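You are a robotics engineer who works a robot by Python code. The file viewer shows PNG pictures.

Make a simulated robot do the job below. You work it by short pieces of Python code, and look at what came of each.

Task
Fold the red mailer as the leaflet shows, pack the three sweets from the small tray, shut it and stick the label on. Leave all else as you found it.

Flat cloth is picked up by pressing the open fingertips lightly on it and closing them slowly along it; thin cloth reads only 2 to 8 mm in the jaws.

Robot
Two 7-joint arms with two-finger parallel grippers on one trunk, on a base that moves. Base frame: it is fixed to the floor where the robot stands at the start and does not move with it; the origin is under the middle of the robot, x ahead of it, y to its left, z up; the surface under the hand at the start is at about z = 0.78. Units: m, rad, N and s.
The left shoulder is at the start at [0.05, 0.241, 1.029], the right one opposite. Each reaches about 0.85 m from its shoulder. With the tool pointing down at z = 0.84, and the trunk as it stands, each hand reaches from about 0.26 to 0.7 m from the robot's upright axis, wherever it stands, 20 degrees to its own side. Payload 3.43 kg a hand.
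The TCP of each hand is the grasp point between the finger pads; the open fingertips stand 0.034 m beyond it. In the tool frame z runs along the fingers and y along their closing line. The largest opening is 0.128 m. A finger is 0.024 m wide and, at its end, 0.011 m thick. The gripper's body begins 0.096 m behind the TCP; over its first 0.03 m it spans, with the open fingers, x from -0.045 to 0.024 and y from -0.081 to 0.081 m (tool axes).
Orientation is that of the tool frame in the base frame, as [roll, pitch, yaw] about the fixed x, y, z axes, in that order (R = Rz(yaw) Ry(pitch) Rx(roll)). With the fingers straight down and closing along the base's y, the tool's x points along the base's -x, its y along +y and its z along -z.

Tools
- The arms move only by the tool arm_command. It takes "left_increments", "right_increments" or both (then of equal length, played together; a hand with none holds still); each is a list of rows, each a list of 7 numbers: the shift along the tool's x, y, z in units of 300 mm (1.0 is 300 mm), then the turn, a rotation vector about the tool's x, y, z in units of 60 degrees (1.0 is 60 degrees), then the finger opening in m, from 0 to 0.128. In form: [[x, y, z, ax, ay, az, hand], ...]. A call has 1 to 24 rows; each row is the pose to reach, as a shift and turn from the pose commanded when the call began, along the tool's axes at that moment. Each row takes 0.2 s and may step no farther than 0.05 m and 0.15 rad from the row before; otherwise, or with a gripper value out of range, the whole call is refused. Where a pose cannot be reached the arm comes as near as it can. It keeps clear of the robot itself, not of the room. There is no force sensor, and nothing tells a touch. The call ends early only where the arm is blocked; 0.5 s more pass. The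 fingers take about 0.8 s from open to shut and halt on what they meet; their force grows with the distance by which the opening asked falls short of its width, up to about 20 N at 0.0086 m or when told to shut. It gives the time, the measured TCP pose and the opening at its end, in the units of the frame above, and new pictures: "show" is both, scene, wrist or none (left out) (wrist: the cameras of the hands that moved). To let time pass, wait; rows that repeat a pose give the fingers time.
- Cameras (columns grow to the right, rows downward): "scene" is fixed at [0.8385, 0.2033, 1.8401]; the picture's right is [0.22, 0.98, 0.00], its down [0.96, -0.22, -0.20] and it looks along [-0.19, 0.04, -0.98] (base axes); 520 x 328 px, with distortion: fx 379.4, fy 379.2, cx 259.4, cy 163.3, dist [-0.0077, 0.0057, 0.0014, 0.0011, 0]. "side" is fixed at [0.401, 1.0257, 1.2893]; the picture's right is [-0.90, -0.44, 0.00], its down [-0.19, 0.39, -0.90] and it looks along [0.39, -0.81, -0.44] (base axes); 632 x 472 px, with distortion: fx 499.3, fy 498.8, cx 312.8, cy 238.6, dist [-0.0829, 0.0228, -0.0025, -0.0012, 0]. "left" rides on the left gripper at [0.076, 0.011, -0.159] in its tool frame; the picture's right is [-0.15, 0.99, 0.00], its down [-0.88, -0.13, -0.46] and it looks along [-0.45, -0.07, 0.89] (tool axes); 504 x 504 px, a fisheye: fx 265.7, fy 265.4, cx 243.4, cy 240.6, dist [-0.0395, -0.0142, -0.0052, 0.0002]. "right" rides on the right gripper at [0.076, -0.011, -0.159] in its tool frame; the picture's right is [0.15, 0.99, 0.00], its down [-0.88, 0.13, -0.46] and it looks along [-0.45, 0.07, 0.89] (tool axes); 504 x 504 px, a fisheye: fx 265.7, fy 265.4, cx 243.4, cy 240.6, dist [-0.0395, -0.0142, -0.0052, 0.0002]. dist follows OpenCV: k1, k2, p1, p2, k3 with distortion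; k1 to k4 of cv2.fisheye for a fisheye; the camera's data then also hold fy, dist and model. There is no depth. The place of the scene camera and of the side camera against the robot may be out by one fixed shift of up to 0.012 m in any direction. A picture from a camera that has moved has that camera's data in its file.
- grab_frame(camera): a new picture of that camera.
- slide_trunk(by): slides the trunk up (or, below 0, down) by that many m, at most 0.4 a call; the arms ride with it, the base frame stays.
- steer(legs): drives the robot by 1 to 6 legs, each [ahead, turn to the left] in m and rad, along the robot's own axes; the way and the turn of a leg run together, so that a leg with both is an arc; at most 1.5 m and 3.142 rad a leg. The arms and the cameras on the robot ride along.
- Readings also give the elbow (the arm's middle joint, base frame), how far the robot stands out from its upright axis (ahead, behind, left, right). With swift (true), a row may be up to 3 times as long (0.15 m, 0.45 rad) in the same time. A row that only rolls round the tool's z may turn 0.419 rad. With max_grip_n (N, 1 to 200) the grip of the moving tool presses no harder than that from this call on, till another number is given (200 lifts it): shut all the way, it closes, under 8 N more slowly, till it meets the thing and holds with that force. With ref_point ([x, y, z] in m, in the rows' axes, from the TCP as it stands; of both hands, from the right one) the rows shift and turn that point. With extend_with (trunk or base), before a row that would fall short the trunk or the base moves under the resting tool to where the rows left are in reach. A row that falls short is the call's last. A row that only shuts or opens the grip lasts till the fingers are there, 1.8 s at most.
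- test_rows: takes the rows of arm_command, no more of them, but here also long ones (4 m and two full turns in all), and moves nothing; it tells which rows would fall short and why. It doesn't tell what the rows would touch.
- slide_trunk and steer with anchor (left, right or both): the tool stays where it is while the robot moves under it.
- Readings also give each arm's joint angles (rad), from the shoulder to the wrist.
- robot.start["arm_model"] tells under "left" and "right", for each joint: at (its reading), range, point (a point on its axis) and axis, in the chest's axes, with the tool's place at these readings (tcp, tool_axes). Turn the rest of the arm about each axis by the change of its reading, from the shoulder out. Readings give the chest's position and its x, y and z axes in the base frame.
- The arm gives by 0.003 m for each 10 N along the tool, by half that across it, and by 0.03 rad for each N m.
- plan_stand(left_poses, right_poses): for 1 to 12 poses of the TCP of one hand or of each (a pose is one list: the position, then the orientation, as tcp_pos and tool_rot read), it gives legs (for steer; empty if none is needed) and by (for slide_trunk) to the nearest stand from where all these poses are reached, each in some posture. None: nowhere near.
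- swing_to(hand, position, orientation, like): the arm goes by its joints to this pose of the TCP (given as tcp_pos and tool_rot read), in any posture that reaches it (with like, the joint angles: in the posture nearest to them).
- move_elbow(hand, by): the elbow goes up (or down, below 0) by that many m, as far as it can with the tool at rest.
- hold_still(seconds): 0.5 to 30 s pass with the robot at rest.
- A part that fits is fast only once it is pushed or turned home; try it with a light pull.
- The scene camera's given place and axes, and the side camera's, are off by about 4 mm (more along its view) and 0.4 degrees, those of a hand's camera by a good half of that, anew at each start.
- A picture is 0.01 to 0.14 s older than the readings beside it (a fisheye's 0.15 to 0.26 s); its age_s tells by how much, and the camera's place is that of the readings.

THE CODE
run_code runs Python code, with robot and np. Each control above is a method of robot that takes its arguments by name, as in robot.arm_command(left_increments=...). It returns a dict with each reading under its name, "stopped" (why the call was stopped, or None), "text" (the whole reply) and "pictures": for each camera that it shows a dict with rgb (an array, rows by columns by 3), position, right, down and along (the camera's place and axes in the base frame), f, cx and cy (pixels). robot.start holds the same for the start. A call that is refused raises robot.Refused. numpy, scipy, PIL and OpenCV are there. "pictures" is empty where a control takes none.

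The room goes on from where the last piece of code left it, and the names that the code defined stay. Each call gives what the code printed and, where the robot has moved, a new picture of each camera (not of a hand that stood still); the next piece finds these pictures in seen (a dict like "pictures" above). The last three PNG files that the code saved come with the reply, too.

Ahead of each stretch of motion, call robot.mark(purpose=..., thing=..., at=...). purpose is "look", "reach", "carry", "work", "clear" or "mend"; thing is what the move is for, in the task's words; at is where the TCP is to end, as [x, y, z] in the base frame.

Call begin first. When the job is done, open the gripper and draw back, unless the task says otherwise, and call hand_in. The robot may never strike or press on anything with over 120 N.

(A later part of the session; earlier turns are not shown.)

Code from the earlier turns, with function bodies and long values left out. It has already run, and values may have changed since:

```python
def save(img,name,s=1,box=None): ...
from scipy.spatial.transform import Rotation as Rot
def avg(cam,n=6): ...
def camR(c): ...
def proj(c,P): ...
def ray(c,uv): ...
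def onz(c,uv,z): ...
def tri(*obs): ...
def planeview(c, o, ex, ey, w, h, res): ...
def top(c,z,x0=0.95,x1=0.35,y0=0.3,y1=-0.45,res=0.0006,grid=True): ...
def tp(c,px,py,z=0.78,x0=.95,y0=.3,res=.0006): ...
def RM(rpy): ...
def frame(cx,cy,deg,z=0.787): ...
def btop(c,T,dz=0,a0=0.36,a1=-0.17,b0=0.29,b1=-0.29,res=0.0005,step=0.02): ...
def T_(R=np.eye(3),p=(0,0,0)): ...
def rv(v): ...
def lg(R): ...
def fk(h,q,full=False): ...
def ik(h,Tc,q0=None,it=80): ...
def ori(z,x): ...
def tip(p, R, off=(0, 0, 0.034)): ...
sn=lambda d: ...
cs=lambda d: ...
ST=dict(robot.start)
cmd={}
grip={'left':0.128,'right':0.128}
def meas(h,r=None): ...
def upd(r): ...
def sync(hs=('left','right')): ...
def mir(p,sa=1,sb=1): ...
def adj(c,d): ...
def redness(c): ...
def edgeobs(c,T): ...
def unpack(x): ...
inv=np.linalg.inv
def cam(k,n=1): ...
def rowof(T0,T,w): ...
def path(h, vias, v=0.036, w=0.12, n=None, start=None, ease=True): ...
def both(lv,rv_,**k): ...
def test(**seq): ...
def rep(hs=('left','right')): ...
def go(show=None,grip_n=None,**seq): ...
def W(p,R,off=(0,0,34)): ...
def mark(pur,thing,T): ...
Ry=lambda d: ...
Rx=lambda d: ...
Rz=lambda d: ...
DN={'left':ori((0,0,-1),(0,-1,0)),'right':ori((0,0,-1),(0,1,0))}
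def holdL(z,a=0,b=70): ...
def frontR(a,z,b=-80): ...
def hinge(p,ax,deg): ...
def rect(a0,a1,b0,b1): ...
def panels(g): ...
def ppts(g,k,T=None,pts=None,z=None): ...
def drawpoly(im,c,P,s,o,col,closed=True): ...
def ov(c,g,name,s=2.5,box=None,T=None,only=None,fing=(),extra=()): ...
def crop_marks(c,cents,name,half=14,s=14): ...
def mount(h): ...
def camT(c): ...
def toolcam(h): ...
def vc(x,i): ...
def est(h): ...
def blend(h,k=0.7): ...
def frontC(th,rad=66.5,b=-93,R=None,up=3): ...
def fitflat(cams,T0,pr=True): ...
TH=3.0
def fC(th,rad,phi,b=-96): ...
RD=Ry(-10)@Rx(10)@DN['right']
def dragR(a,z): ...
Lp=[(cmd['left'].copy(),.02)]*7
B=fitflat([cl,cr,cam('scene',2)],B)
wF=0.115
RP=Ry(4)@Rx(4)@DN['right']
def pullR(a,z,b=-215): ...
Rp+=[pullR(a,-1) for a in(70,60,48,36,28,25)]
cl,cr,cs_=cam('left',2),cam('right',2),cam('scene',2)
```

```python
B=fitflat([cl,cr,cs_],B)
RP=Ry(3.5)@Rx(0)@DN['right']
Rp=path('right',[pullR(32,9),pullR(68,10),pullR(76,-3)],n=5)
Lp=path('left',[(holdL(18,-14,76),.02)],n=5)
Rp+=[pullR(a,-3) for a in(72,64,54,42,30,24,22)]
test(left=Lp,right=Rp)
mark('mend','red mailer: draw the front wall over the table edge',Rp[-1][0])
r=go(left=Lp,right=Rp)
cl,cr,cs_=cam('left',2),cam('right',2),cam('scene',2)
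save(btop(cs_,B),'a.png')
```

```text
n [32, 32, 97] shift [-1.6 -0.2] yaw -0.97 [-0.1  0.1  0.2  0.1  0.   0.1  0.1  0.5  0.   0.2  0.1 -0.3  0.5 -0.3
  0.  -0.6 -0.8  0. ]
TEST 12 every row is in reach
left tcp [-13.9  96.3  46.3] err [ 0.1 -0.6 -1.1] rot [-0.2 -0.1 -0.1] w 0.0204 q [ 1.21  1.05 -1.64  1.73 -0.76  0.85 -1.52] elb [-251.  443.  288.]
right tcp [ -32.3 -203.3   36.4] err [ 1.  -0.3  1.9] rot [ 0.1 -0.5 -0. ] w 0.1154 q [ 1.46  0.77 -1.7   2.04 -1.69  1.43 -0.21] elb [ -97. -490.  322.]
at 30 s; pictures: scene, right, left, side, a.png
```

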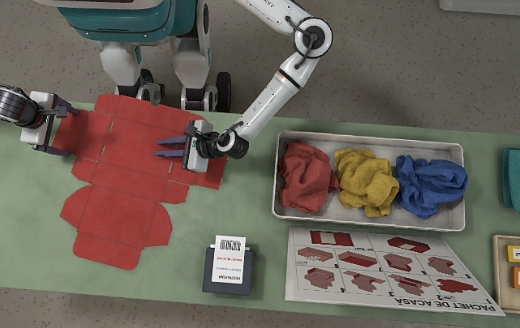

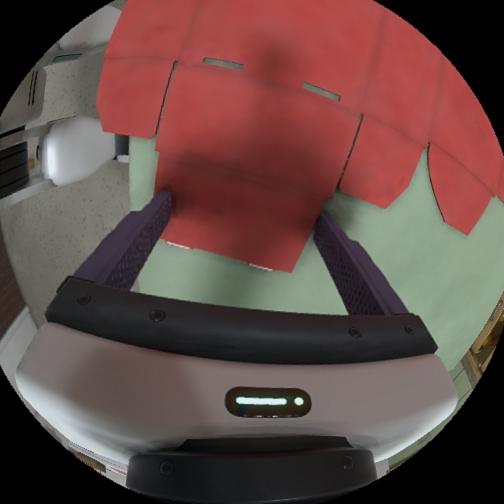

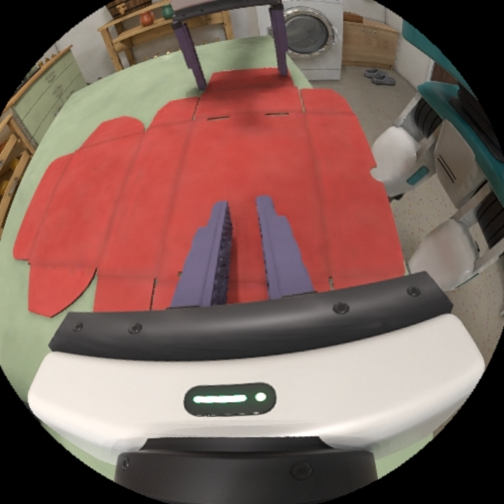

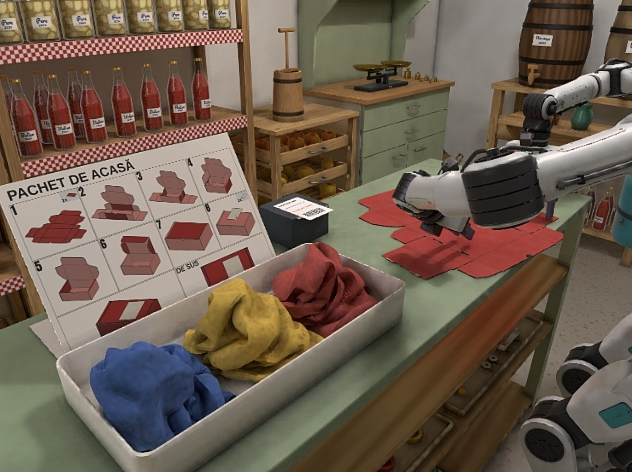

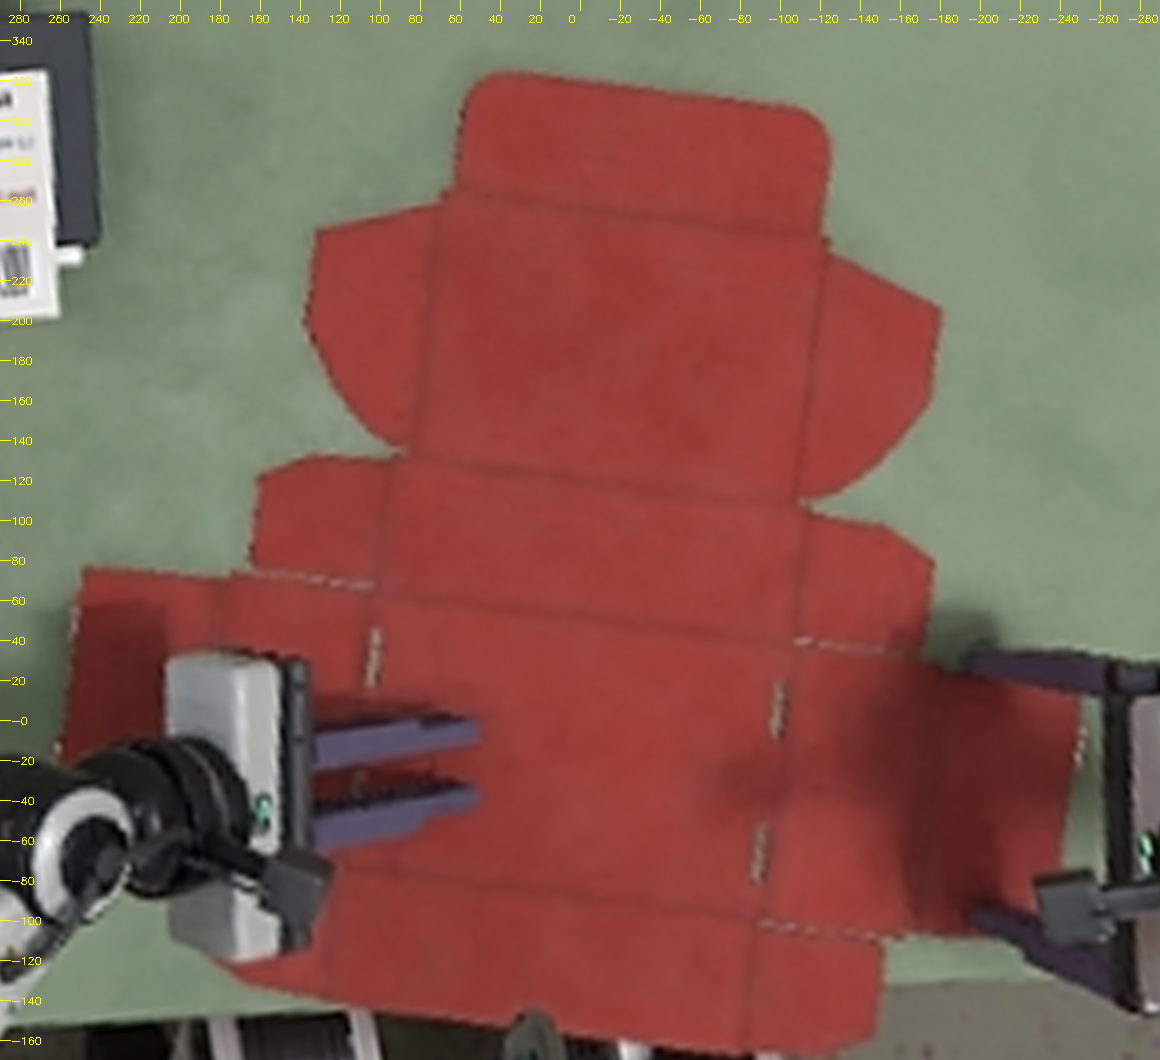

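```python
B=B@T_(Rz(-7.4),(-.018,.005,0));B=fitflat([cl,cr,cs_],B)
Bo=frame(0.5316,-0.0926,-20.6535,0.7807)
TE=[Bo@np.array([a/1000,b/1000,0,1]) for a,b in((-147,120),(-135.3,-100))]
def tedge(b):
    p,q=[(inv(B)@t)[:2]*1000 for t in TE];return p[0]+(q[0]-p[0])*(b-p[1])/(q[1]-p[1])
print([ (b,round(tedge(b))) for b in(100,0,-70,-100)])
wF=0.115
def hookF(psi,r=55,phi=30,b=-78,lam=22): return (W((-68.5-r*cs(psi),b,1.5+r*sn(psi)),Ry(-phi)@Rx(lam)@DN['right'],(-12,-wF*500,33)),wF)
def hookP(a,z,phi=30,b=-78,lam=22): return (W((a,b,z),Ry(-phi)@Rx(lam)@DN['right'],(-12,-wF*500,33)),wF)
c0=cmd['right'].copy();c0[2,3]+=0.02
Rp=path('right',[(c0,wF),hookP(-140,14,18,-120,14),hookP(-150,-16,28,-85),hookP(-126,-27)],v=0.03)
n1=len(Rp)
Lp=path('left',[(holdL(8,4,68),.02),(holdL(-4,5,68),.02)],n=n1-2)
Rp2=[hookP(-125,-18),hookP(-124,-5),hookF(10,55),hookF(27,54,28),hookF(44,54,26),hookF(60,54,24),hookF(76,54,22),hookF(90,54,20),hookF(102,54,18),hookF(110,54,16)]
test(left=Lp,right=Rp+Rp2)
```

```text
n [24, 27, 78] shift [0.1 3.5] yaw 0.25 [-0.   0.3  0.9  0.4 -0.2  0.1 -0.   0.6 -0.3  0.2  0.2 -0.6  0.4 -0.1
  0.1 -0.3 -0.6  0.4]
[(100, -143), (0, -126), (-70, -113), (-100, -108)]
TEST 20 right hand would fall short: row 8, 9, 13 (row 8: the arm would meet the robot's body; short by 0.01 m and 0.052 rad; another posture of the arm reaches the last pose; with extend_with the robot looks for a place from which the rows are in reach)
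at 30 s; pictures: scene, side
```

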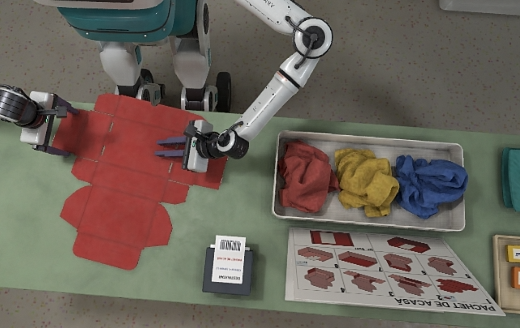

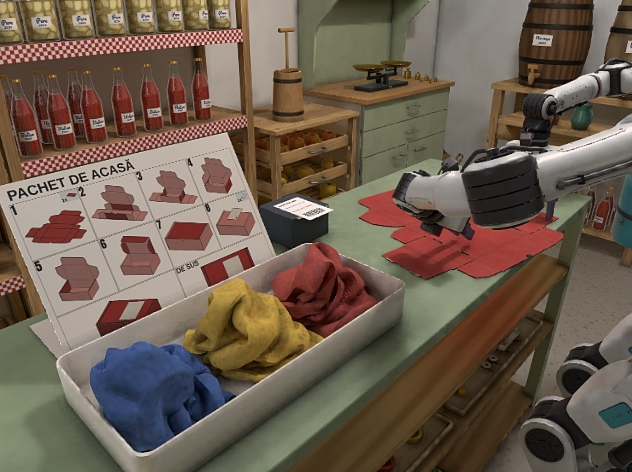

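```python
for lam,ph in((40,25),(35,22),(45,25)):
    Rp=path('right',[(c0,wF),hookP(-142,16,12,-120,lam*.6),hookP(-148,-12,ph*.8,-88,lam),hookP(-124,-27,ph,-85,lam)],v=0.03)
    Rp2=[hookP(-123,-18,ph,-85,lam),hookP(-122,-5,ph,-85,lam)]+[hookF(p,54,f,-85,lam) for p,f in((10,ph),(27,ph),(44,ph),(60,22),(76,20),(90,18),(102,16),(110,15))]
    print(lam,ph,len(Rp));r=test(left=Lp,right=Rp+Rp2)
    if 'every row' in r['text']: break
```

```text
40 25 10
TEST 20 right hand would fall short: row 6, 7, 8, 9, 10, 11, 12, 13, 14, 15, 16 (row 6: joint 4 at its end (1 is at the shoulder); short by 0.011 m and 0.052 rad; another posture of the arm reaches the last pose; with extend_with the robot looks for a place from which the rows are in reach)
35 22 10
TEST 20 right hand would fall short: row 7, 8, 9, 12, 13, 14, 15, 16 (row 7: joint 4 at its end (1 is at the shoulder); short by 0.013 m and 0.087 rad; another posture of the arm reaches the last pose; with extend_with the robot looks for a place from which the rows are in reach)
45 25 11
TEST 21 right hand would fall short: row 6, 7, 8, 9, 10, 11, 12, 13, 14, 15, 16, 17 (row 6: joint 4 at its end (1 is at the shoulder); short by 0.008 m and 0.035 rad; another posture of the arm reaches the last pose; with extend_with the robot looks for a place from which the rows are in reach)
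at 30 s; pictures: scene, side
```

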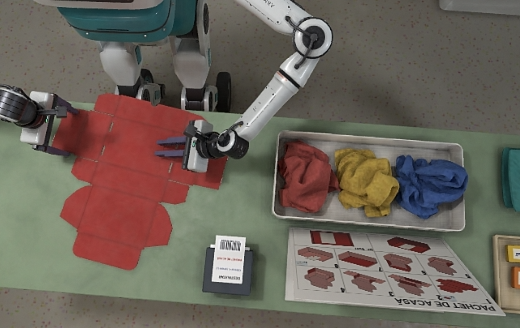

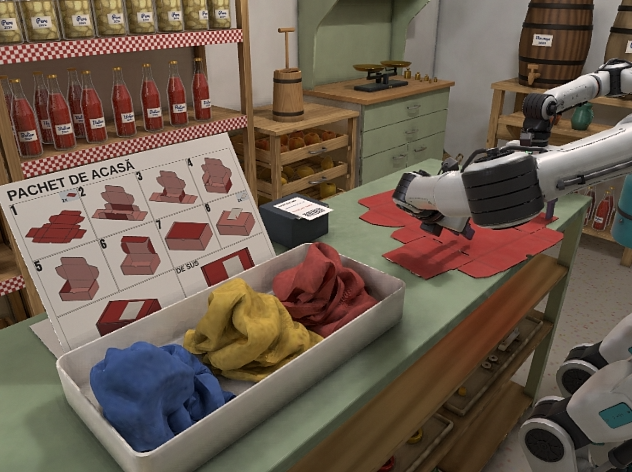

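```python
for lam,ph in((20,25),(20,22),(15,22),(20,18)):
    Rp=path('right',[(c0,wF),hookP(-143,16,10,-120,lam*.6),hookP(-147,-14,ph*.6,-88,lam),hookP(-123,-30,ph,-85,lam)],v=0.03)
    Rp2=[hookP(-122,-18,ph,-85,lam),hookP(-121,-5,ph,-85,lam)]+[hookF(p,53,f,-85,lam) for p,f in((10,ph),(27,ph),(44,ph),(60,ph),(76,18),(90,17),(102,16),(110,15))]
    print(lam,ph,len(Rp));r=test(left=Lp,right=Rp+Rp2)
    if 'every row' in r['text']: break
```

```text
20 25 10
TEST 20 every row is in reach
at 30 s; pictures: scene, side
```

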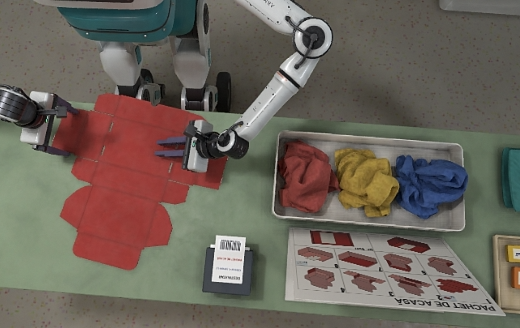

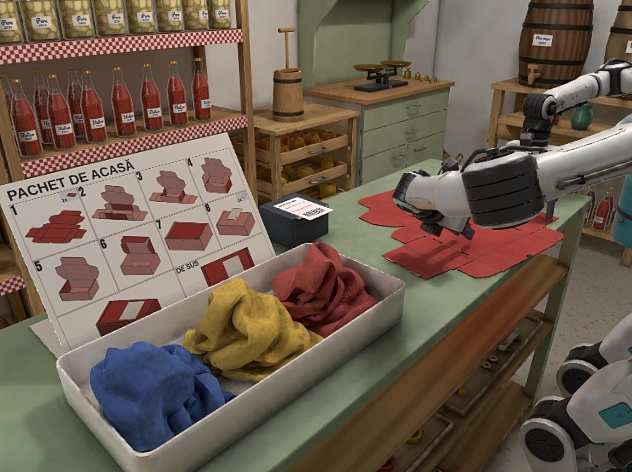

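```python
mark('reach','red mailer: front wall',Rp[-1][0])
r=go(left=Lp,right=Rp)
mark('work','red mailer: fold the front wall up',Rp2[-1][0])
r=go(right=Rp2)
cl,cr,cs_=cam('left',2),cam('right',2),cam('scene',2)
ov(cl,{'front':110},'a.png',3,(0,0,504,340))
```

```text
left tcp [ 6.6 88.5 30.9] err [ 1.6 -0.5  5.5] rot [-1.2 -0.4  0.4] w 0.0204 q [ 1.19  0.94 -1.63  1.54 -0.7   1.   -1.66] elb [-255.  385.  273.]
right tcp [-88.4 -84.1  26.5] err [-2.7  0.9  0.3] rot [-0.2  0.2  0. ] w 0.1154 q [ 1.3   0.4  -1.91  2.43 -2.62  1.51  0.69] elb [   8. -398.  266.]
right tcp [ -4.9 -84.3 100.9] err [-1.   0.8  0.8] rot [-0.  -0.2  0.1] w 0.1148 q [ 1.46  0.61 -1.6   2.25 -2.05  1.29  0.28] elb [   3. -462.  319.]
at 36 s; pictures: scene, right, left, side, a.png
```

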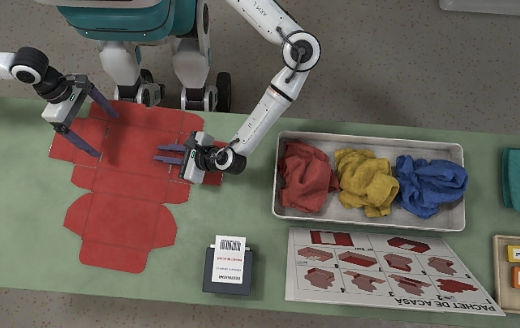

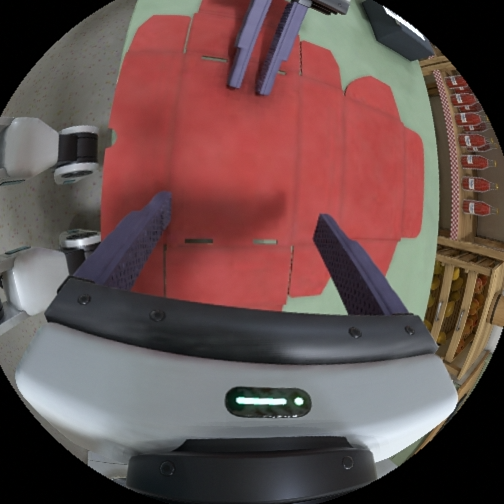

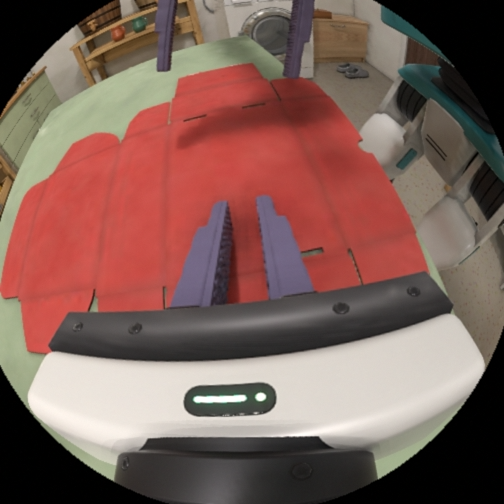

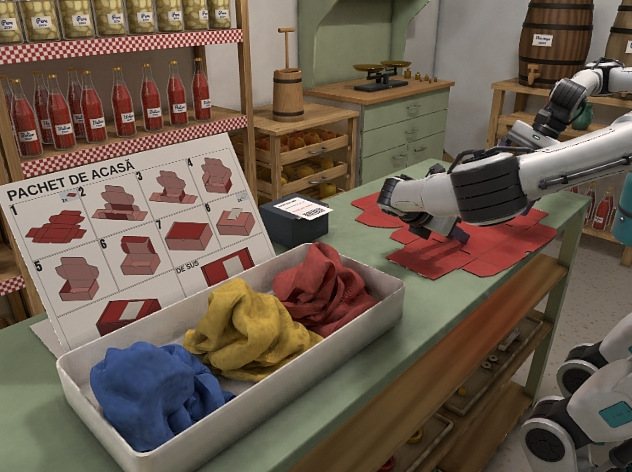

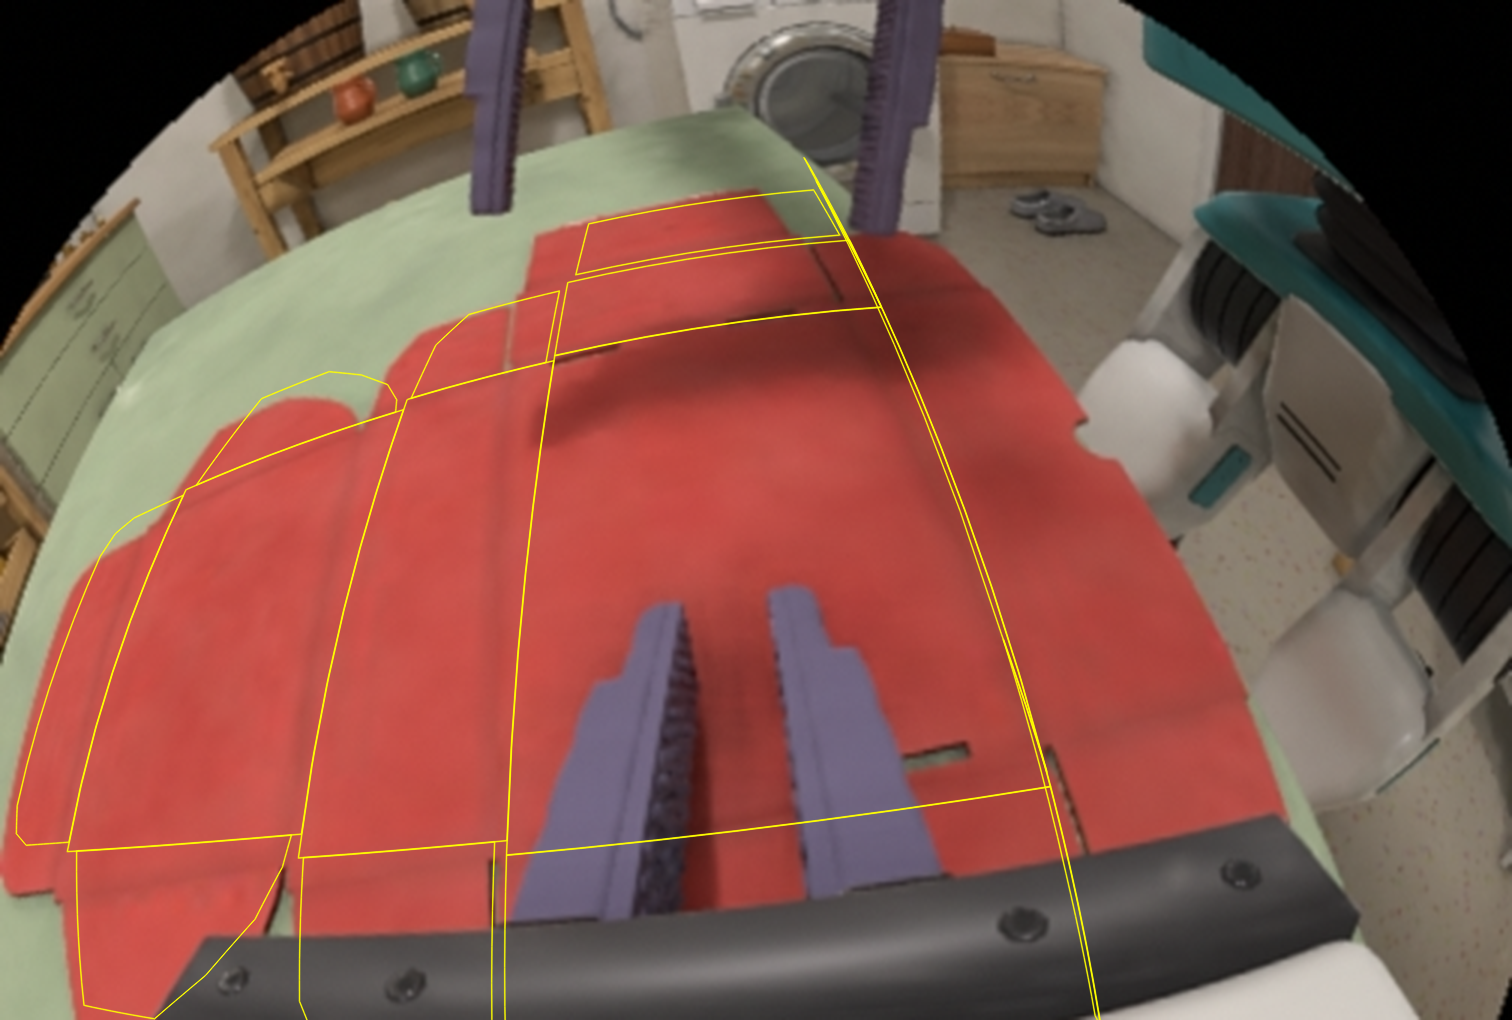

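```python
B=B@T_(Rz(5.5),(.007,0,0));B=fitflat([cl,cr,cs_],B);B=fitflat([cl,cr,cs_],B)
print(np.degrees(np.arctan2(B[1,0],B[0,0])),[ (b,round(tedge(b))) for b in(100,0,-70,-100,-150,-200,-250)])
save(btop(cr,B,0.001,-0.08,-0.17,0.13,-0.2,0.00025,0.01),'a.png')
def Hf(th): 
    M=hinge((-68.5,0,1.5),(0,1,0),th);M[:3,3]/=1000;return M
def pinF(th,a,b,dz=0,al=30):
    # tip middle at (a,b) on the flat wall, whole hand turned with the wall
    return B@Hf(th)@tip((a,b,1.5+dz),ori((sn(al),cs(al),0),(-cs(al),sn(al),0)))
for al in(30,22,15):
    Rp=path('right',[(B@tip((-120,-90,70),Ry(50)@ori((sn(al),cs(al),0),(-cs(al),sn(al),0))),.08),(pinF(8,-165,-100,5,al),.05),(pinF(0,-150,-85,10,al),.04)])
    Rp2=[(pinF(t,-100,-55,0,al),0) for t in range(18,120,8)]
    print(al);test(right=Rp);test(right=Rp+Rp2)
```

```text
n [31, 59, 89] shift [ 2.6 -2.3] yaw -0.86 [ 0.1 -0.4  0.1 -0.1 -0.1 -0.1  0.4  0.1 -0.1  0.  -0.4  0.1  0.4 -0.
  0.2 -0.1 -1.  -0.1]
n [31, 59, 89] shift [-0. -0.] yaw -0.0 [ 0.1 -0.4  0.1 -0.1 -0.1 -0.1  0.4  0.1 -0.1  0.  -0.4  0.1  0.4 -0.
  0.2 -0.1 -1.  -0.1]
-22.740472667832684 [(100, -142), (0, -133), (-70, -127), (-100, -125), (-150, -120), (-200, -116), (-250, -111)]
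30
TEST 17 right hand would fall short: row 4, 5, 6, 7, 8, 9, 10, 11, 12, 13, 14, 15, 16, 17 (row 4: joint 4 at its end (1 is at the shoulder); short by 0.012 m and 0.07 rad; no clear posture reaches the last pose from here; it does with the base -0.1 m ahead and 0.0 to the left; it does with the tool turned by [0.0, 0.0, 0.524] rad about the base axes; with extend_with the robot looks for a place from which the rows are in reach)
TEST 30 right hand would fall short: row 3, 4, 5, 6, 7, 8, 9, 10, 11, 12, 13, 14, 15, 16 (row 3: joint 4 at its end (1 is at the shoulder); short by 0.012 m and 0.07 rad; another posture of the arm reaches the last pose; with extend_with the robot looks for a place from which the rows are in reach)
22
TEST 18 right hand would fall short: row 4, 5, 6, 7, 8, 9, 10, 11, 12, 13, 14, 15, 16, 17, 18 (row 4: joint 4 at its end (1 is at the shoulder); short by 0.005 m and 0.035 rad; the last pose is in reach with the trunk moved by -0.1 m; with extend_with the robot looks for a place from which the rows are in reach)
TEST 31 right hand would fall short: row 3, 4, 5, 6, 7, 8, 9, 10, 11, 12, 13, 14, 15 (row 3: joint 4 at its end (1 is at the shoulder); short by 0.005 m and 0.035 rad; another posture of the arm reaches the last pose; with extend_with the robot looks for a place from which the rows are in reach)
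15
TEST 19 right hand would fall short: row 5, 6, 7, 8, 9, 10, 11, 12, 13, 14, 15, 16, 17, 18, 19 (row 5: joint 4 at its end (1 is at the shoulder); short by 0.009 m and 0.07 rad; the last pose is in reach with the trunk moved by -0.1 m; with extend_with the robot looks for a place from which the rows are in reach)
TEST 32 right hand would fall short: row 4, 5, 6, 7, 8, 9, 10, 11, 12, 13, 14, 15, 16 (row 4: joint 4 at its end (1 is at the shoulder); short by 0.009 m and 0.07 rad; another posture of the arm reaches the last pose; with extend_with the robot looks for a place from which the rows are in reach)
at 36 s; pictures: scene, side, a.png
```

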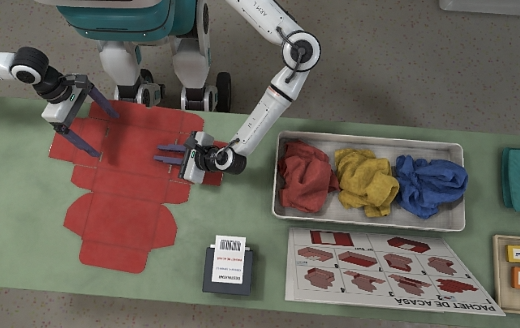

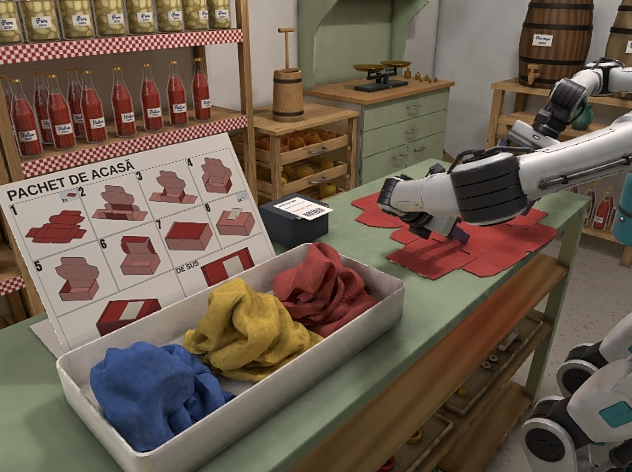

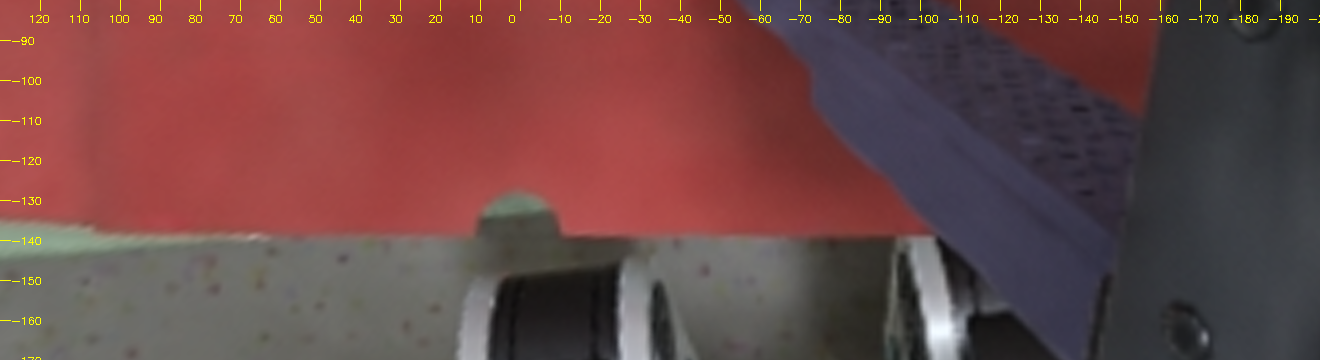

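```python
def pose6(T): return [float(v) for v in np.r_[T[:3,3],Rot.from_matrix(T[:3,:3]).as_euler('xyz')]]
def chest(back=0,dz=0):
    R=np.array(ST['chest axes']).T;p=np.array(ST['chest position'])-R[:,0]*back+[0,0,dz];return T_(R,p)
print([round(np.linalg.norm(fk('right',[1,.5,-1,q4,0,0,0],True)[1][5]-fk('right',[1,.5,-1,q4,0,0,0],True)[1][1]),3) for q4 in(0.03,.3,1,2,2.51)])
def scan(h,Ts,Ch,q0=None):
    q=np.array(q0 if q0 is not None else ST[h+'_joint angles']);out=[]
    for T in Ts:
        q,e=ik(h,inv(Ch)@T,q,50);P=fk(h,q,True)[1];out.append((q,e,P))
    return out
al=30
Ts=[pinF(0,-150,-85,10,al),pinF(0,-135,-80,10,al)]+[pinF(t,-100,-55,0,al) for t in (18,40,65,90,115)]
print(robot.plan_stand(left_poses=[pose6(cmd['left'])],right_poses=[pose6(T) for T in Ts])['text'])
for back,dz in((0,0.1),(0.06,0),(0.1,0),(0.1,-0.1),(0.14,-0.05)):
    print(back,dz)
    for q,e,P in scan('right',Ts,chest(back,dz)): print('  ',np.round(q,2),round(e,3),'elb',np.round(P[3],2),'wr',np.round(P[5],2))
```

```text
[np.float64(0.611), np.float64(0.609), np.float64(0.555), np.float64(0.363), np.float64(0.228)]
legs: [[-0.075, 0.0], [0.0, -0.262]]
by: -0.1
0 0.1
   [-0.15  0.76 -1.23  1.65 -2.53 -0.75 -1.94] 0.0 elb [ 0.02 -0.44 -0.24] wr [ 0.09 -0.24 -0.44]
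   [-0.1   0.76 -1.24  1.64 -2.51 -0.74 -1.93] 0.0 elb [ 0.03 -0.44 -0.24] wr [ 0.11 -0.23 -0.44]
   [-0.03  0.76 -1.19  1.78 -2.32 -0.41 -1.79] 0.0 elb [ 0.05 -0.44 -0.24] wr [ 0.15 -0.21 -0.4 ]
   [-0.09  0.8  -0.99  1.97 -2.04 -0.02 -1.69] 0.0 elb [ 0.04 -0.45 -0.23] wr [ 0.19 -0.22 -0.35]
   [-0.11  0.73 -0.73  2.02 -1.93  0.48 -1.38] 0.0 elb [ 0.04 -0.44 -0.24] wr [ 0.24 -0.22 -0.3 ]
   [ 0.08  0.68 -0.69  1.9  -1.69  0.81 -1.12] 0.0 elb [ 0.08 -0.43 -0.25] wr [ 0.31 -0.23 -0.29]
   [ 0.26  0.59 -0.71  1.63 -1.43  1.08 -0.94] 0.0 elb [ 0.13 -0.4  -0.25] wr [ 0.38 -0.24 -0.3 ]
0.06 0
   [-0.22  0.87 -0.94  2.02 -2.52 -0.41 -1.88] 0.0 elb [ 0.02 -0.47 -0.21] wr [ 0.15 -0.24 -0.34]
   [-0.17  0.85 -0.95  2.   -2.51 -0.39 -1.86] 0.0 elb [ 0.03 -0.46 -0.21] wr [ 0.17 -0.23 -0.34]
   [-0.11  0.77 -0.83  2.08 -2.3  -0.01 -1.73] 0.0 elb [ 0.04 -0.45 -0.23] wr [ 0.21 -0.21 -0.3 ]
   [-0.15  0.67 -0.58  2.19 -2.18  0.46 -1.49] 0.0 elb [ 0.03 -0.43 -0.25] wr [ 0.25 -0.22 -0.25]
   [ 0.03  0.61 -0.49  2.16 -2.    0.86 -1.13] 0.0 elb [ 0.07 -0.41 -0.26] wr [ 0.3  -0.22 -0.2 ]
   [ 0.23  0.55 -0.48  1.96 -1.75  1.13 -0.88] 0.0 elb [ 0.13 -0.4  -0.26] wr [ 0.37 -0.23 -0.19]
   [ 0.4   0.47 -0.5   1.66 -1.52  1.34 -0.7 ] 0.0 elb [ 0.18 -0.37 -0.25] wr [ 0.44 -0.24 -0.2 ]
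0.1 0
   [-0.09  0.85 -0.96  1.97 -2.52 -0.38 -1.79] 0.0 elb [ 0.04 -0.46 -0.22] wr [ 0.19 -0.24 -0.34]
   [-0.04  0.83 -0.97  1.94 -2.51 -0.36 -1.77] 0.0 elb [ 0.05 -0.46 -0.22] wr [ 0.21 -0.23 -0.34]
   [ 0.06  0.77 -0.91  1.99 -2.32 -0.02 -1.61] 0.0 elb [ 0.08 -0.45 -0.23] wr [ 0.25 -0.21 -0.3 ]
   [ 0.07  0.73 -0.73  2.09 -2.15  0.39 -1.38] 0.0 elb [ 0.08 -0.44 -0.24] wr [ 0.29 -0.22 -0.25]
   [ 0.25  0.69 -0.66  2.03 -1.89  0.75 -1.1 ] 0.0 elb [ 0.13 -0.43 -0.24] wr [ 0.34 -0.22 -0.2 ]
   [ 0.44  0.62 -0.66  1.82 -1.61  1.02 -0.91] 0.0 elb [ 0.17 -0.41 -0.23] wr [ 0.41 -0.23 -0.19]
   [ 0.59  0.52 -0.69  1.48 -1.37  1.25 -0.77] 0.0 elb [ 0.22 -0.38 -0.22] wr [ 0.48 -0.24 -0.2 ]
0.1 -0.1
   [-0.27  0.87 -0.64  2.32 -2.51 -0.06 -1.75] 0.0 elb [ 0.01 -0.47 -0.21] wr [ 0.19 -0.24 -0.24]
   [-0.2   0.85 -0.67  2.28 -2.5  -0.04 -1.73] 0.0 elb [ 0.02 -0.47 -0.21] wr [ 0.21 -0.23 -0.24]
   [-0.06  0.69 -0.57  2.29 -2.35  0.38 -1.55] 0.0 elb [ 0.05 -0.43 -0.25] wr [ 0.25 -0.21 -0.2 ]
   [ 0.06  0.6  -0.46  2.33 -2.21  0.8  -1.23] 0.0 elb [ 0.08 -0.41 -0.26] wr [ 0.29 -0.22 -0.15]
   [ 0.29  0.54 -0.41  2.21 -1.96  1.13 -0.9 ] 0.0 elb [ 0.15 -0.39 -0.25] wr [ 0.34 -0.22 -0.1 ]
   [ 0.48  0.48 -0.4   1.96 -1.72  1.35 -0.67] 0.0 elb [ 0.2  -0.38 -0.24] wr [ 0.41 -0.23 -0.09]
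   [ 0.62  0.4  -0.42  1.65 -1.51  1.5  -0.5 ] 0.0 elb [ 0.23 -0.36 -0.22] wr [ 0.48 -0.24 -0.1 ]
0.14 -0.05
   [-0.03  0.86 -0.85  2.07 -2.51 -0.2  -1.69] 0.0 elb [ 0.06 -0.47 -0.21] wr [ 0.23 -0.24 -0.29]
   [ 0.03  0.84 -0.87  2.04 -2.51 -0.19 -1.66] 0.0 elb [ 0.07 -0.46 -0.22] wr [ 0.25 -0.23 -0.29]
   [ 0.17  0.76 -0.84  2.05 -2.33  0.14 -1.49] 0.0 elb [ 0.1  -0.44 -0.23] wr [ 0.29 -0.21 -0.25]
   [ 0.26  0.74 -0.73  2.1  -2.13  0.5  -1.25] 0.0 elb [ 0.13 -0.44 -0.23] wr [ 0.33 -0.22 -0.2 ]
   [ 0.45  0.69 -0.69  1.99 -1.82  0.82 -1.01] 0.0 elb [ 0.17 -0.43 -0.22] wr [ 0.38 -0.22 -0.15]
   [ 0.63  0.61 -0.7   1.74 -1.54  1.08 -0.85] 0.0 elb [ 0.22 -0.41 -0.2 ] wr [ 0.45 -0.23 -0.14]
   [ 0.77  0.49 -0.72  1.38 -1.31  1.31 -0.73] 0.0 elb [ 0.26 -0.38 -0.19] wr [ 0.52 -0.24 -0.15]
at 36 s; pictures: scene, side
```

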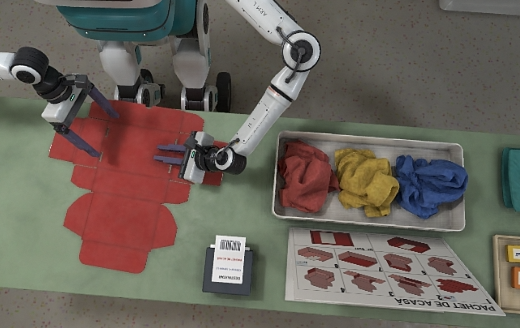

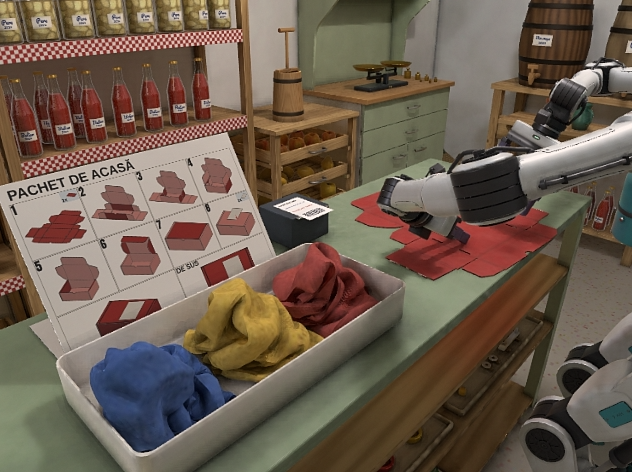

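```python
def baseT():
    x_,y_,h_=ST['robot x, y, heading'];return T_(rv([0,0,h_]),[x_,y_,0])
def moveT(ahead,turn=0,dz=0):
    Tb=baseT();d=ahead*np.array([np.cos(turn/2),np.sin(turn/2),0]);return Tb@T_(rv([0,0,turn]),d+[0,0,dz])@inv(Tb)
def etest(G,anchor=True,**seq):
    Gi=inv(G);s2={h:([(Gi@cmd[h],grip[h])] if anchor else [])+[(Gi@T,w) for T,w in s] for h,s in seq.items()}
    return test(**s2)
def frontplan(al):
    R0=ori((sn(al),cs(al),0),(-cs(al),sn(al),0))
    Rp=path('right',[(B@tip((-105,-100,62),Ry(55)@R0),.07),(pinF(14,-172,-100,0,al),.045),(pinF(0,-152,-85,10,al),.04)])
    Rp2=[(pinF(t,-100,-55,0,al),0) for t in range(18,120,8)]
    return Rp,Rp2
for al in(30,22):
  Rp,Rp2=frontplan(al)
  for back,turn,dz in((0.06,0,0),(0.09,0,0),(0.075,-0.12,0),(0.09,-0.1,-0.06),(0.12,0,0)):
    print(al,back,turn,dz,end=' ');etest(moveT(-back,turn,dz),right=Rp[1::2]+Rp2)
```

```text
30 0.06 0 0 TEST 22 right hand would fall short: row 8, 9 (row 8: the arm would meet the robot's body; short by 0.014 m and 0.157 rad; another posture of the arm reaches the last pose; with extend_with the robot looks for a place from which the rows are in reach)
30 0.09 0 0 TEST 22 every row is in reach
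30 0.075 -0.12 0 TEST 22 every row is in reach
30 0.09 -0.1 -0.06 TEST 22 right hand would fall short: row 9 (row 9: the arm would meet the robot's body; short by 0.018 m and 0.192 rad; another posture of the arm reaches the last pose; with extend_with the robot looks for a place from which the rows are in reach)
30 0.12 0 0 TEST 22 every row is in reach
22 0.06 0 0 TEST 23 every row is in reach
22 0.09 0 0 TEST 23 every row is in reach
22 0.075 -0.12 0 TEST 23 every row is in reach
22 0.09 -0.1 -0.06 TEST 23 every row is in reach
22 0.12 0 0 TEST 23 every row is in reach
at 36 s; pictures: scene, side
```

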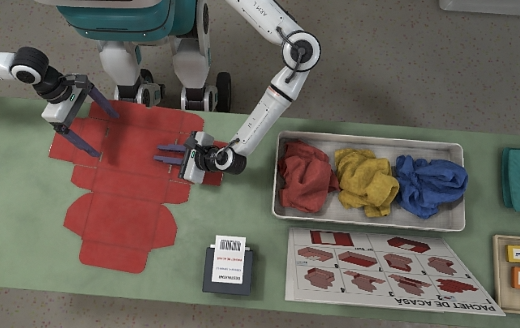

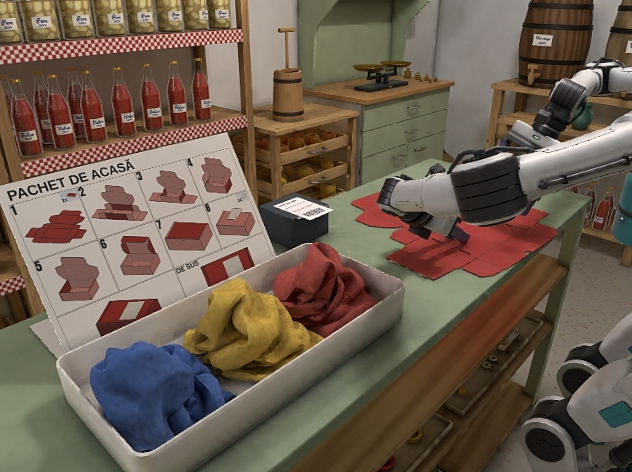

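```python
errL=inv(meas('left'))@cmd['left']
mark('mend','red mailer: front wall',cmd['right'])
r=upd(robot.steer(legs=[[-0.07,0.0]],anchor='left'));print(r['text'])
cmd['right']=est('right');rep()
cl,cr,cs_=cam('left',2),cam('right',2),cam('scene',2)
Bt=fitflat([cl,cr,cs_],B)
```

```text
t: 37.7
left_tcp_pos: [0.564, -0.0019, 0.8115]
left_tool_rot: [-3.131, -0.981, -2.053]
left_gripper_width: 0.0204
left_joint angles: [1.201, 0.731, -1.581, 1.166, -0.668, 1.168, -1.731]
left_elbow: [0.4328, 0.3493, 1.0448]
right_tcp_pos: [0.4087, -0.1338, 0.8825]
right_tool_rot: [2.86, -0.334, 1.191]
right_gripper_width: 0.1148
right_joint angles: [1.457, 0.607, -1.602, 2.253, -2.054, 1.293, 0.284]
right_elbow: [0.2439, -0.4683, 1.1053]
trunk travel left (down, up): [-0.306, 0.096]
robot x, y, heading: [0.05, 0.004, -0.275]
stands out: [0.589, 0.28, 0.492, 0.46]
chest position: [0.048, 0.0024, 1.1344]
chest axes: [[0.9632, -0.2689, 0.0013], [0.2689, 0.9632, 0.0002], [-0.0013, 0.0001, 1.0]]
left tcp [ 2.8 90.5 30.8] err [ 0.2 -0.6  5.4] rot [-1.2 -0.2  0.3] w 0.0204 q [ 1.2   0.73 -1.58  1.17 -0.67  1.17 -1.73] elb [-254.  364.  264.]
right tcp [-89.4 -91.2 101.8] err [ 0.  -0.4  0.1] rot [-0. -0. -0.] w 0.1148 q [ 1.46  0.61 -1.6   2.25 -2.05  1.29  0.28] elb [-112. -463.  325.]
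n [33, 53, 90] shift [ 0.3 -0.6] yaw 0.04 [-0.1 -0.5  0.2 -0.1 -0.1 -0.1  0.  -0.2  0.2 -0.1 -0.   0.   0.4  0.
  0.1 -0.1 -0.6  0.1]
at 38 s; pictures: scene, right, side
```

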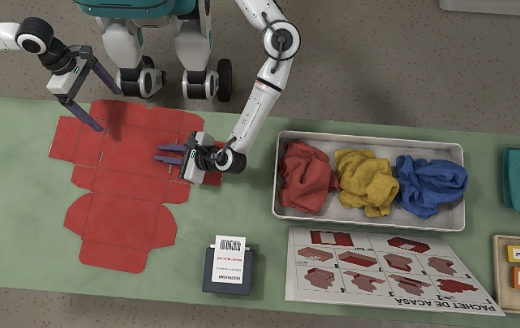

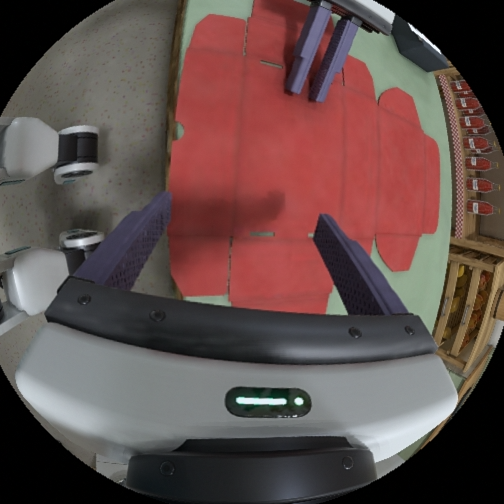

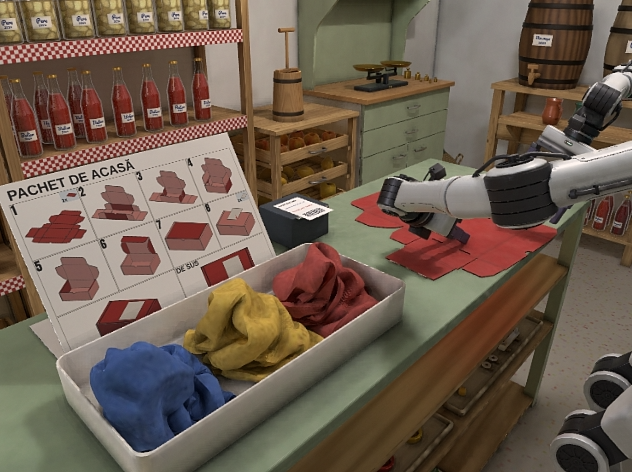

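```python
B=Bt
def boxpts(x0,x1,y0,y1,z0,z1,st=6):
    g=[np.linspace(a,b,max(2,int(np.ceil((b-a)/st))+1)) for a,b in((x0,x1),(y0,y1),(z0,z1))]
    G=np.stack(np.meshgrid(*g,indexing='ij'),-1);m=np.zeros(G.shape[:3],bool);m[[0,-1]]=1;m[:,[0,-1]]=1;m[:,:,[0,-1]]=1
    return G[m]
_hp={}
def handpts(h,w):
    w=round(w*500);k=(h,w)
    if k not in _hp:
        s=1 if h=='left' else -1
        f=np.vstack([boxpts(-12,12,w,w+11,-11,34,4),boxpts(-12,12,w,w+18,-84,-11,5),boxpts(-14,14,w-2,w+24,-96,-84,7)])
        body=np.vstack([boxpts(-22,24,-82,82,-112,-96,8),boxpts(-29,29,-79,79,-150,-112,8),boxpts(-47,-28,-22,22,-146,-111,8),boxpts(-38,38,-38,38,-200,-150,12),boxpts(-46,46,-46,46,-280,-200,15)])
        _hp[k]={'f+':f,'f-':f*[1,-1,1],'body':body,'cam':boxpts(62,104,11*s-20,11*s+20,-195,-150,9)}
    return _hp[k]
def polydist(p,pl):
    pl=np.array(pl,float);d=np.full(len(p),1e9);ins=np.zeros(len(p),bool)
    for a,b in zip(pl,np.roll(pl,-1,0)):
        e=b-a;t=np.clip(((p-a)@e)/(e@e),0,1);d=np.minimum(d,np.linalg.norm(p-a-t[:,None]*e,axis=1))
        with np.errstate(all='ignore'): ins^=((a[1]>p[:,1])!=(b[1]>p[:,1]))&(p[:,0]<a[0]+(p[:,1]-a[1])*e[0]/(e[1]+1e-12))
    return np.where(ins,0,d)
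tdir=(TE[0]-TE[1])[:3];tdir/=np.linalg.norm(tdir);tn=np.array([tdir[1],-tdir[0],0]);TB=T_(np.array([tn,tdir,[0,0,1]]).T,TE[1][:3])  # table frame: x inward from edge
def sbox(p,lo,hi):
    q=np.maximum(np.array(lo)-p,p-np.array(hi));return np.linalg.norm(np.maximum(q,0),axis=1)+np.minimum(q.max(1),0)
OBST={'table':(TB,(0,-600,-400),(520,1600,0))}
def clear(h,T,w,g=None,Bx=None,thr=8,other=None):
    Bx=B if Bx is None else Bx;out=[]
    for nm,P in handpts(h,w).items():
        Pw=P@T[:3,:3].T+T[:3,3]*1000
        for k,(M,lo,hi) in OBST.items():
            d=sbox((Pw-M[:3,3]*1000)@M[:3,:3],lo,hi).min()
            if d<thr: out.append((nm,k,round(d,1)))
        if g is not None:
            Pb=(Pw-Bx[:3,3]*1000)@Bx[:3,:3]
            for k,(M,pl) in panels(g).items():
                q=(Pb-M[:3,3])@M[:3,:3];m=np.abs(q[:,2]-TH/2)<thr+3
                if m.any():
                    d=np.hypot(polydist(q[m,:2],pl),q[m,2]-TH/2).min()-TH/2
                    if d<thr: out.append((nm,k,round(d,1)))
        if other is not None:
            from scipy.spatial import cKDTree
            h2='left' if h=='right' else 'right';Q=np.vstack(list(handpts(h2,other[1]).values()))@other[0][:3,:3].T+other[0][:3,3]*1000
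            d=cKDTree(Q).query(Pw)[0].min()
            if d<25: out.append((nm,'hand',round(d,1)))
    return out
def chk(h,seq,g=None,Bx=None,thr=6,other=None):
    for i,(T,w) in enumerate(seq):
        o=other[min(i,len(other)-1)] if isinstance(other,list) else other
        c=clear(h,T,w,g[min(i,len(g)-1)] if isinstance(g,list) else g,Bx[min(i,len(Bx)-1)] if isinstance(Bx,list) else Bx,thr,o)
        if c: print(i,' '.join('%s/%s:%g'%t for t in c))
al=24;R0=ori((sn(al),cs(al),0),(-cs(al),sn(al),0))
def spat(th,r,w,b=-80,dz=0):
    # inner tip corner of the lower pad at radius r, on the underside of the wall
    return (B@Hf(th)@tip((-68.5-r,b,dz),R0,(-0.012,-w/2,0.0335)),w)
Rp=path('right',[(B@tip((-135,-105,58),Ry(52)@R0),.07),spat(0,92,.045,-100,-3),spat(0,76,.04,-88,-4)])
chk('right',Rp,{})
Rp2=[spat(0,62,.04,-81,-4),spat(0,60.5,.04,-80,-2),spat(6,60,.04),spat(13,58,.036),spat(20,46,.03,-70),spat(26,34,.024,-58),spat(30,27,.02,-50)]
chk('right',Rp2,None,thr=10)
Rp3=[spat(t,27,0.003,-50) for t in range(30,120,8)]
chk('right',Rp3,{'front':0},thr=8,other=(cmd['left'],.02))
test(right=Rp+Rp2+Rp3);print(tedge(-80))
```

```text
0 f-/table:3.7
1 f-/table:2.1
2 f-/table:2.2
3 f-/table:2.5
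4 f-/table:5.5
5 f-/table:5.1
6 f-/table:4.1
0 f-/table:3.7 f-/front:0.6 f-/feR:6.7
1 f-/table:7.8 f-/front:4.8
TEST 38 every row is in reach
-126.61934457594269
at 38 s; pictures: scene, side
```

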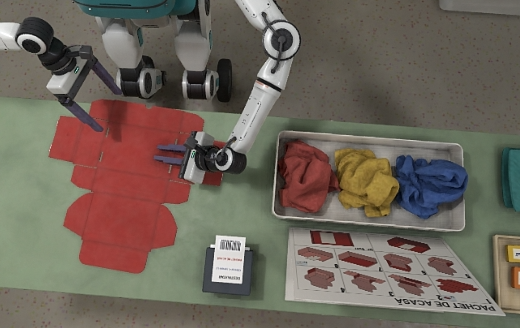

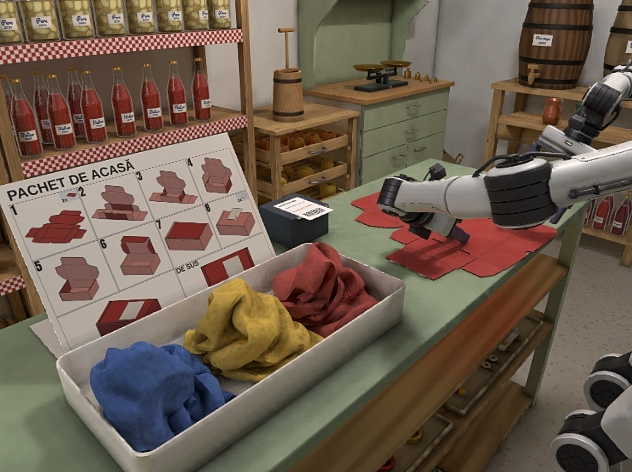

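```python
Lc=cmd['left'].copy();Lc[2,3]-=0.004
mark('reach','red mailer: front wall',Rp[-1][0])
r=go(right=Rp,left=path('left',[(Lc,.02)],n=len(Rp)))
cl,cr=cam('left',2),cam('right',3)
tl=[np.array([(TB@[0,y_,z_,1])[:3] for y_,z_ in((-.1,0),(.2,0),(.2,-.025),(-.1,-.025))])]
ov(cr,{},'a.png',6,(140,110,360,290),fing=('right',),only=('front','feR'),extra=tl)
ov(cl,{},'b.png',6,(230,30,450,200),fing=('right',),only=('front','feR'))
```

```text
right tcp [-171.3 -113.4   15.8] err [-2.2  0.3 -0.2] rot [-0.1  0.3 -0.3] w 0.0401 q [-0.18  0.89 -0.91  2.   -2.84 -0.39 -1.51] elb [-390. -570.  149.]
left tcp [ 5.3 89.7 30.5] err [ 3.  -2.1  9.1] rot [-1.6 -0.3  0.4] w 0.0204 q [ 1.19  0.73 -1.57  1.16 -0.67  1.17 -1.74] elb [-254.  361.  265.]
at 42 s; pictures: scene, right, side, a.png, b.png
```

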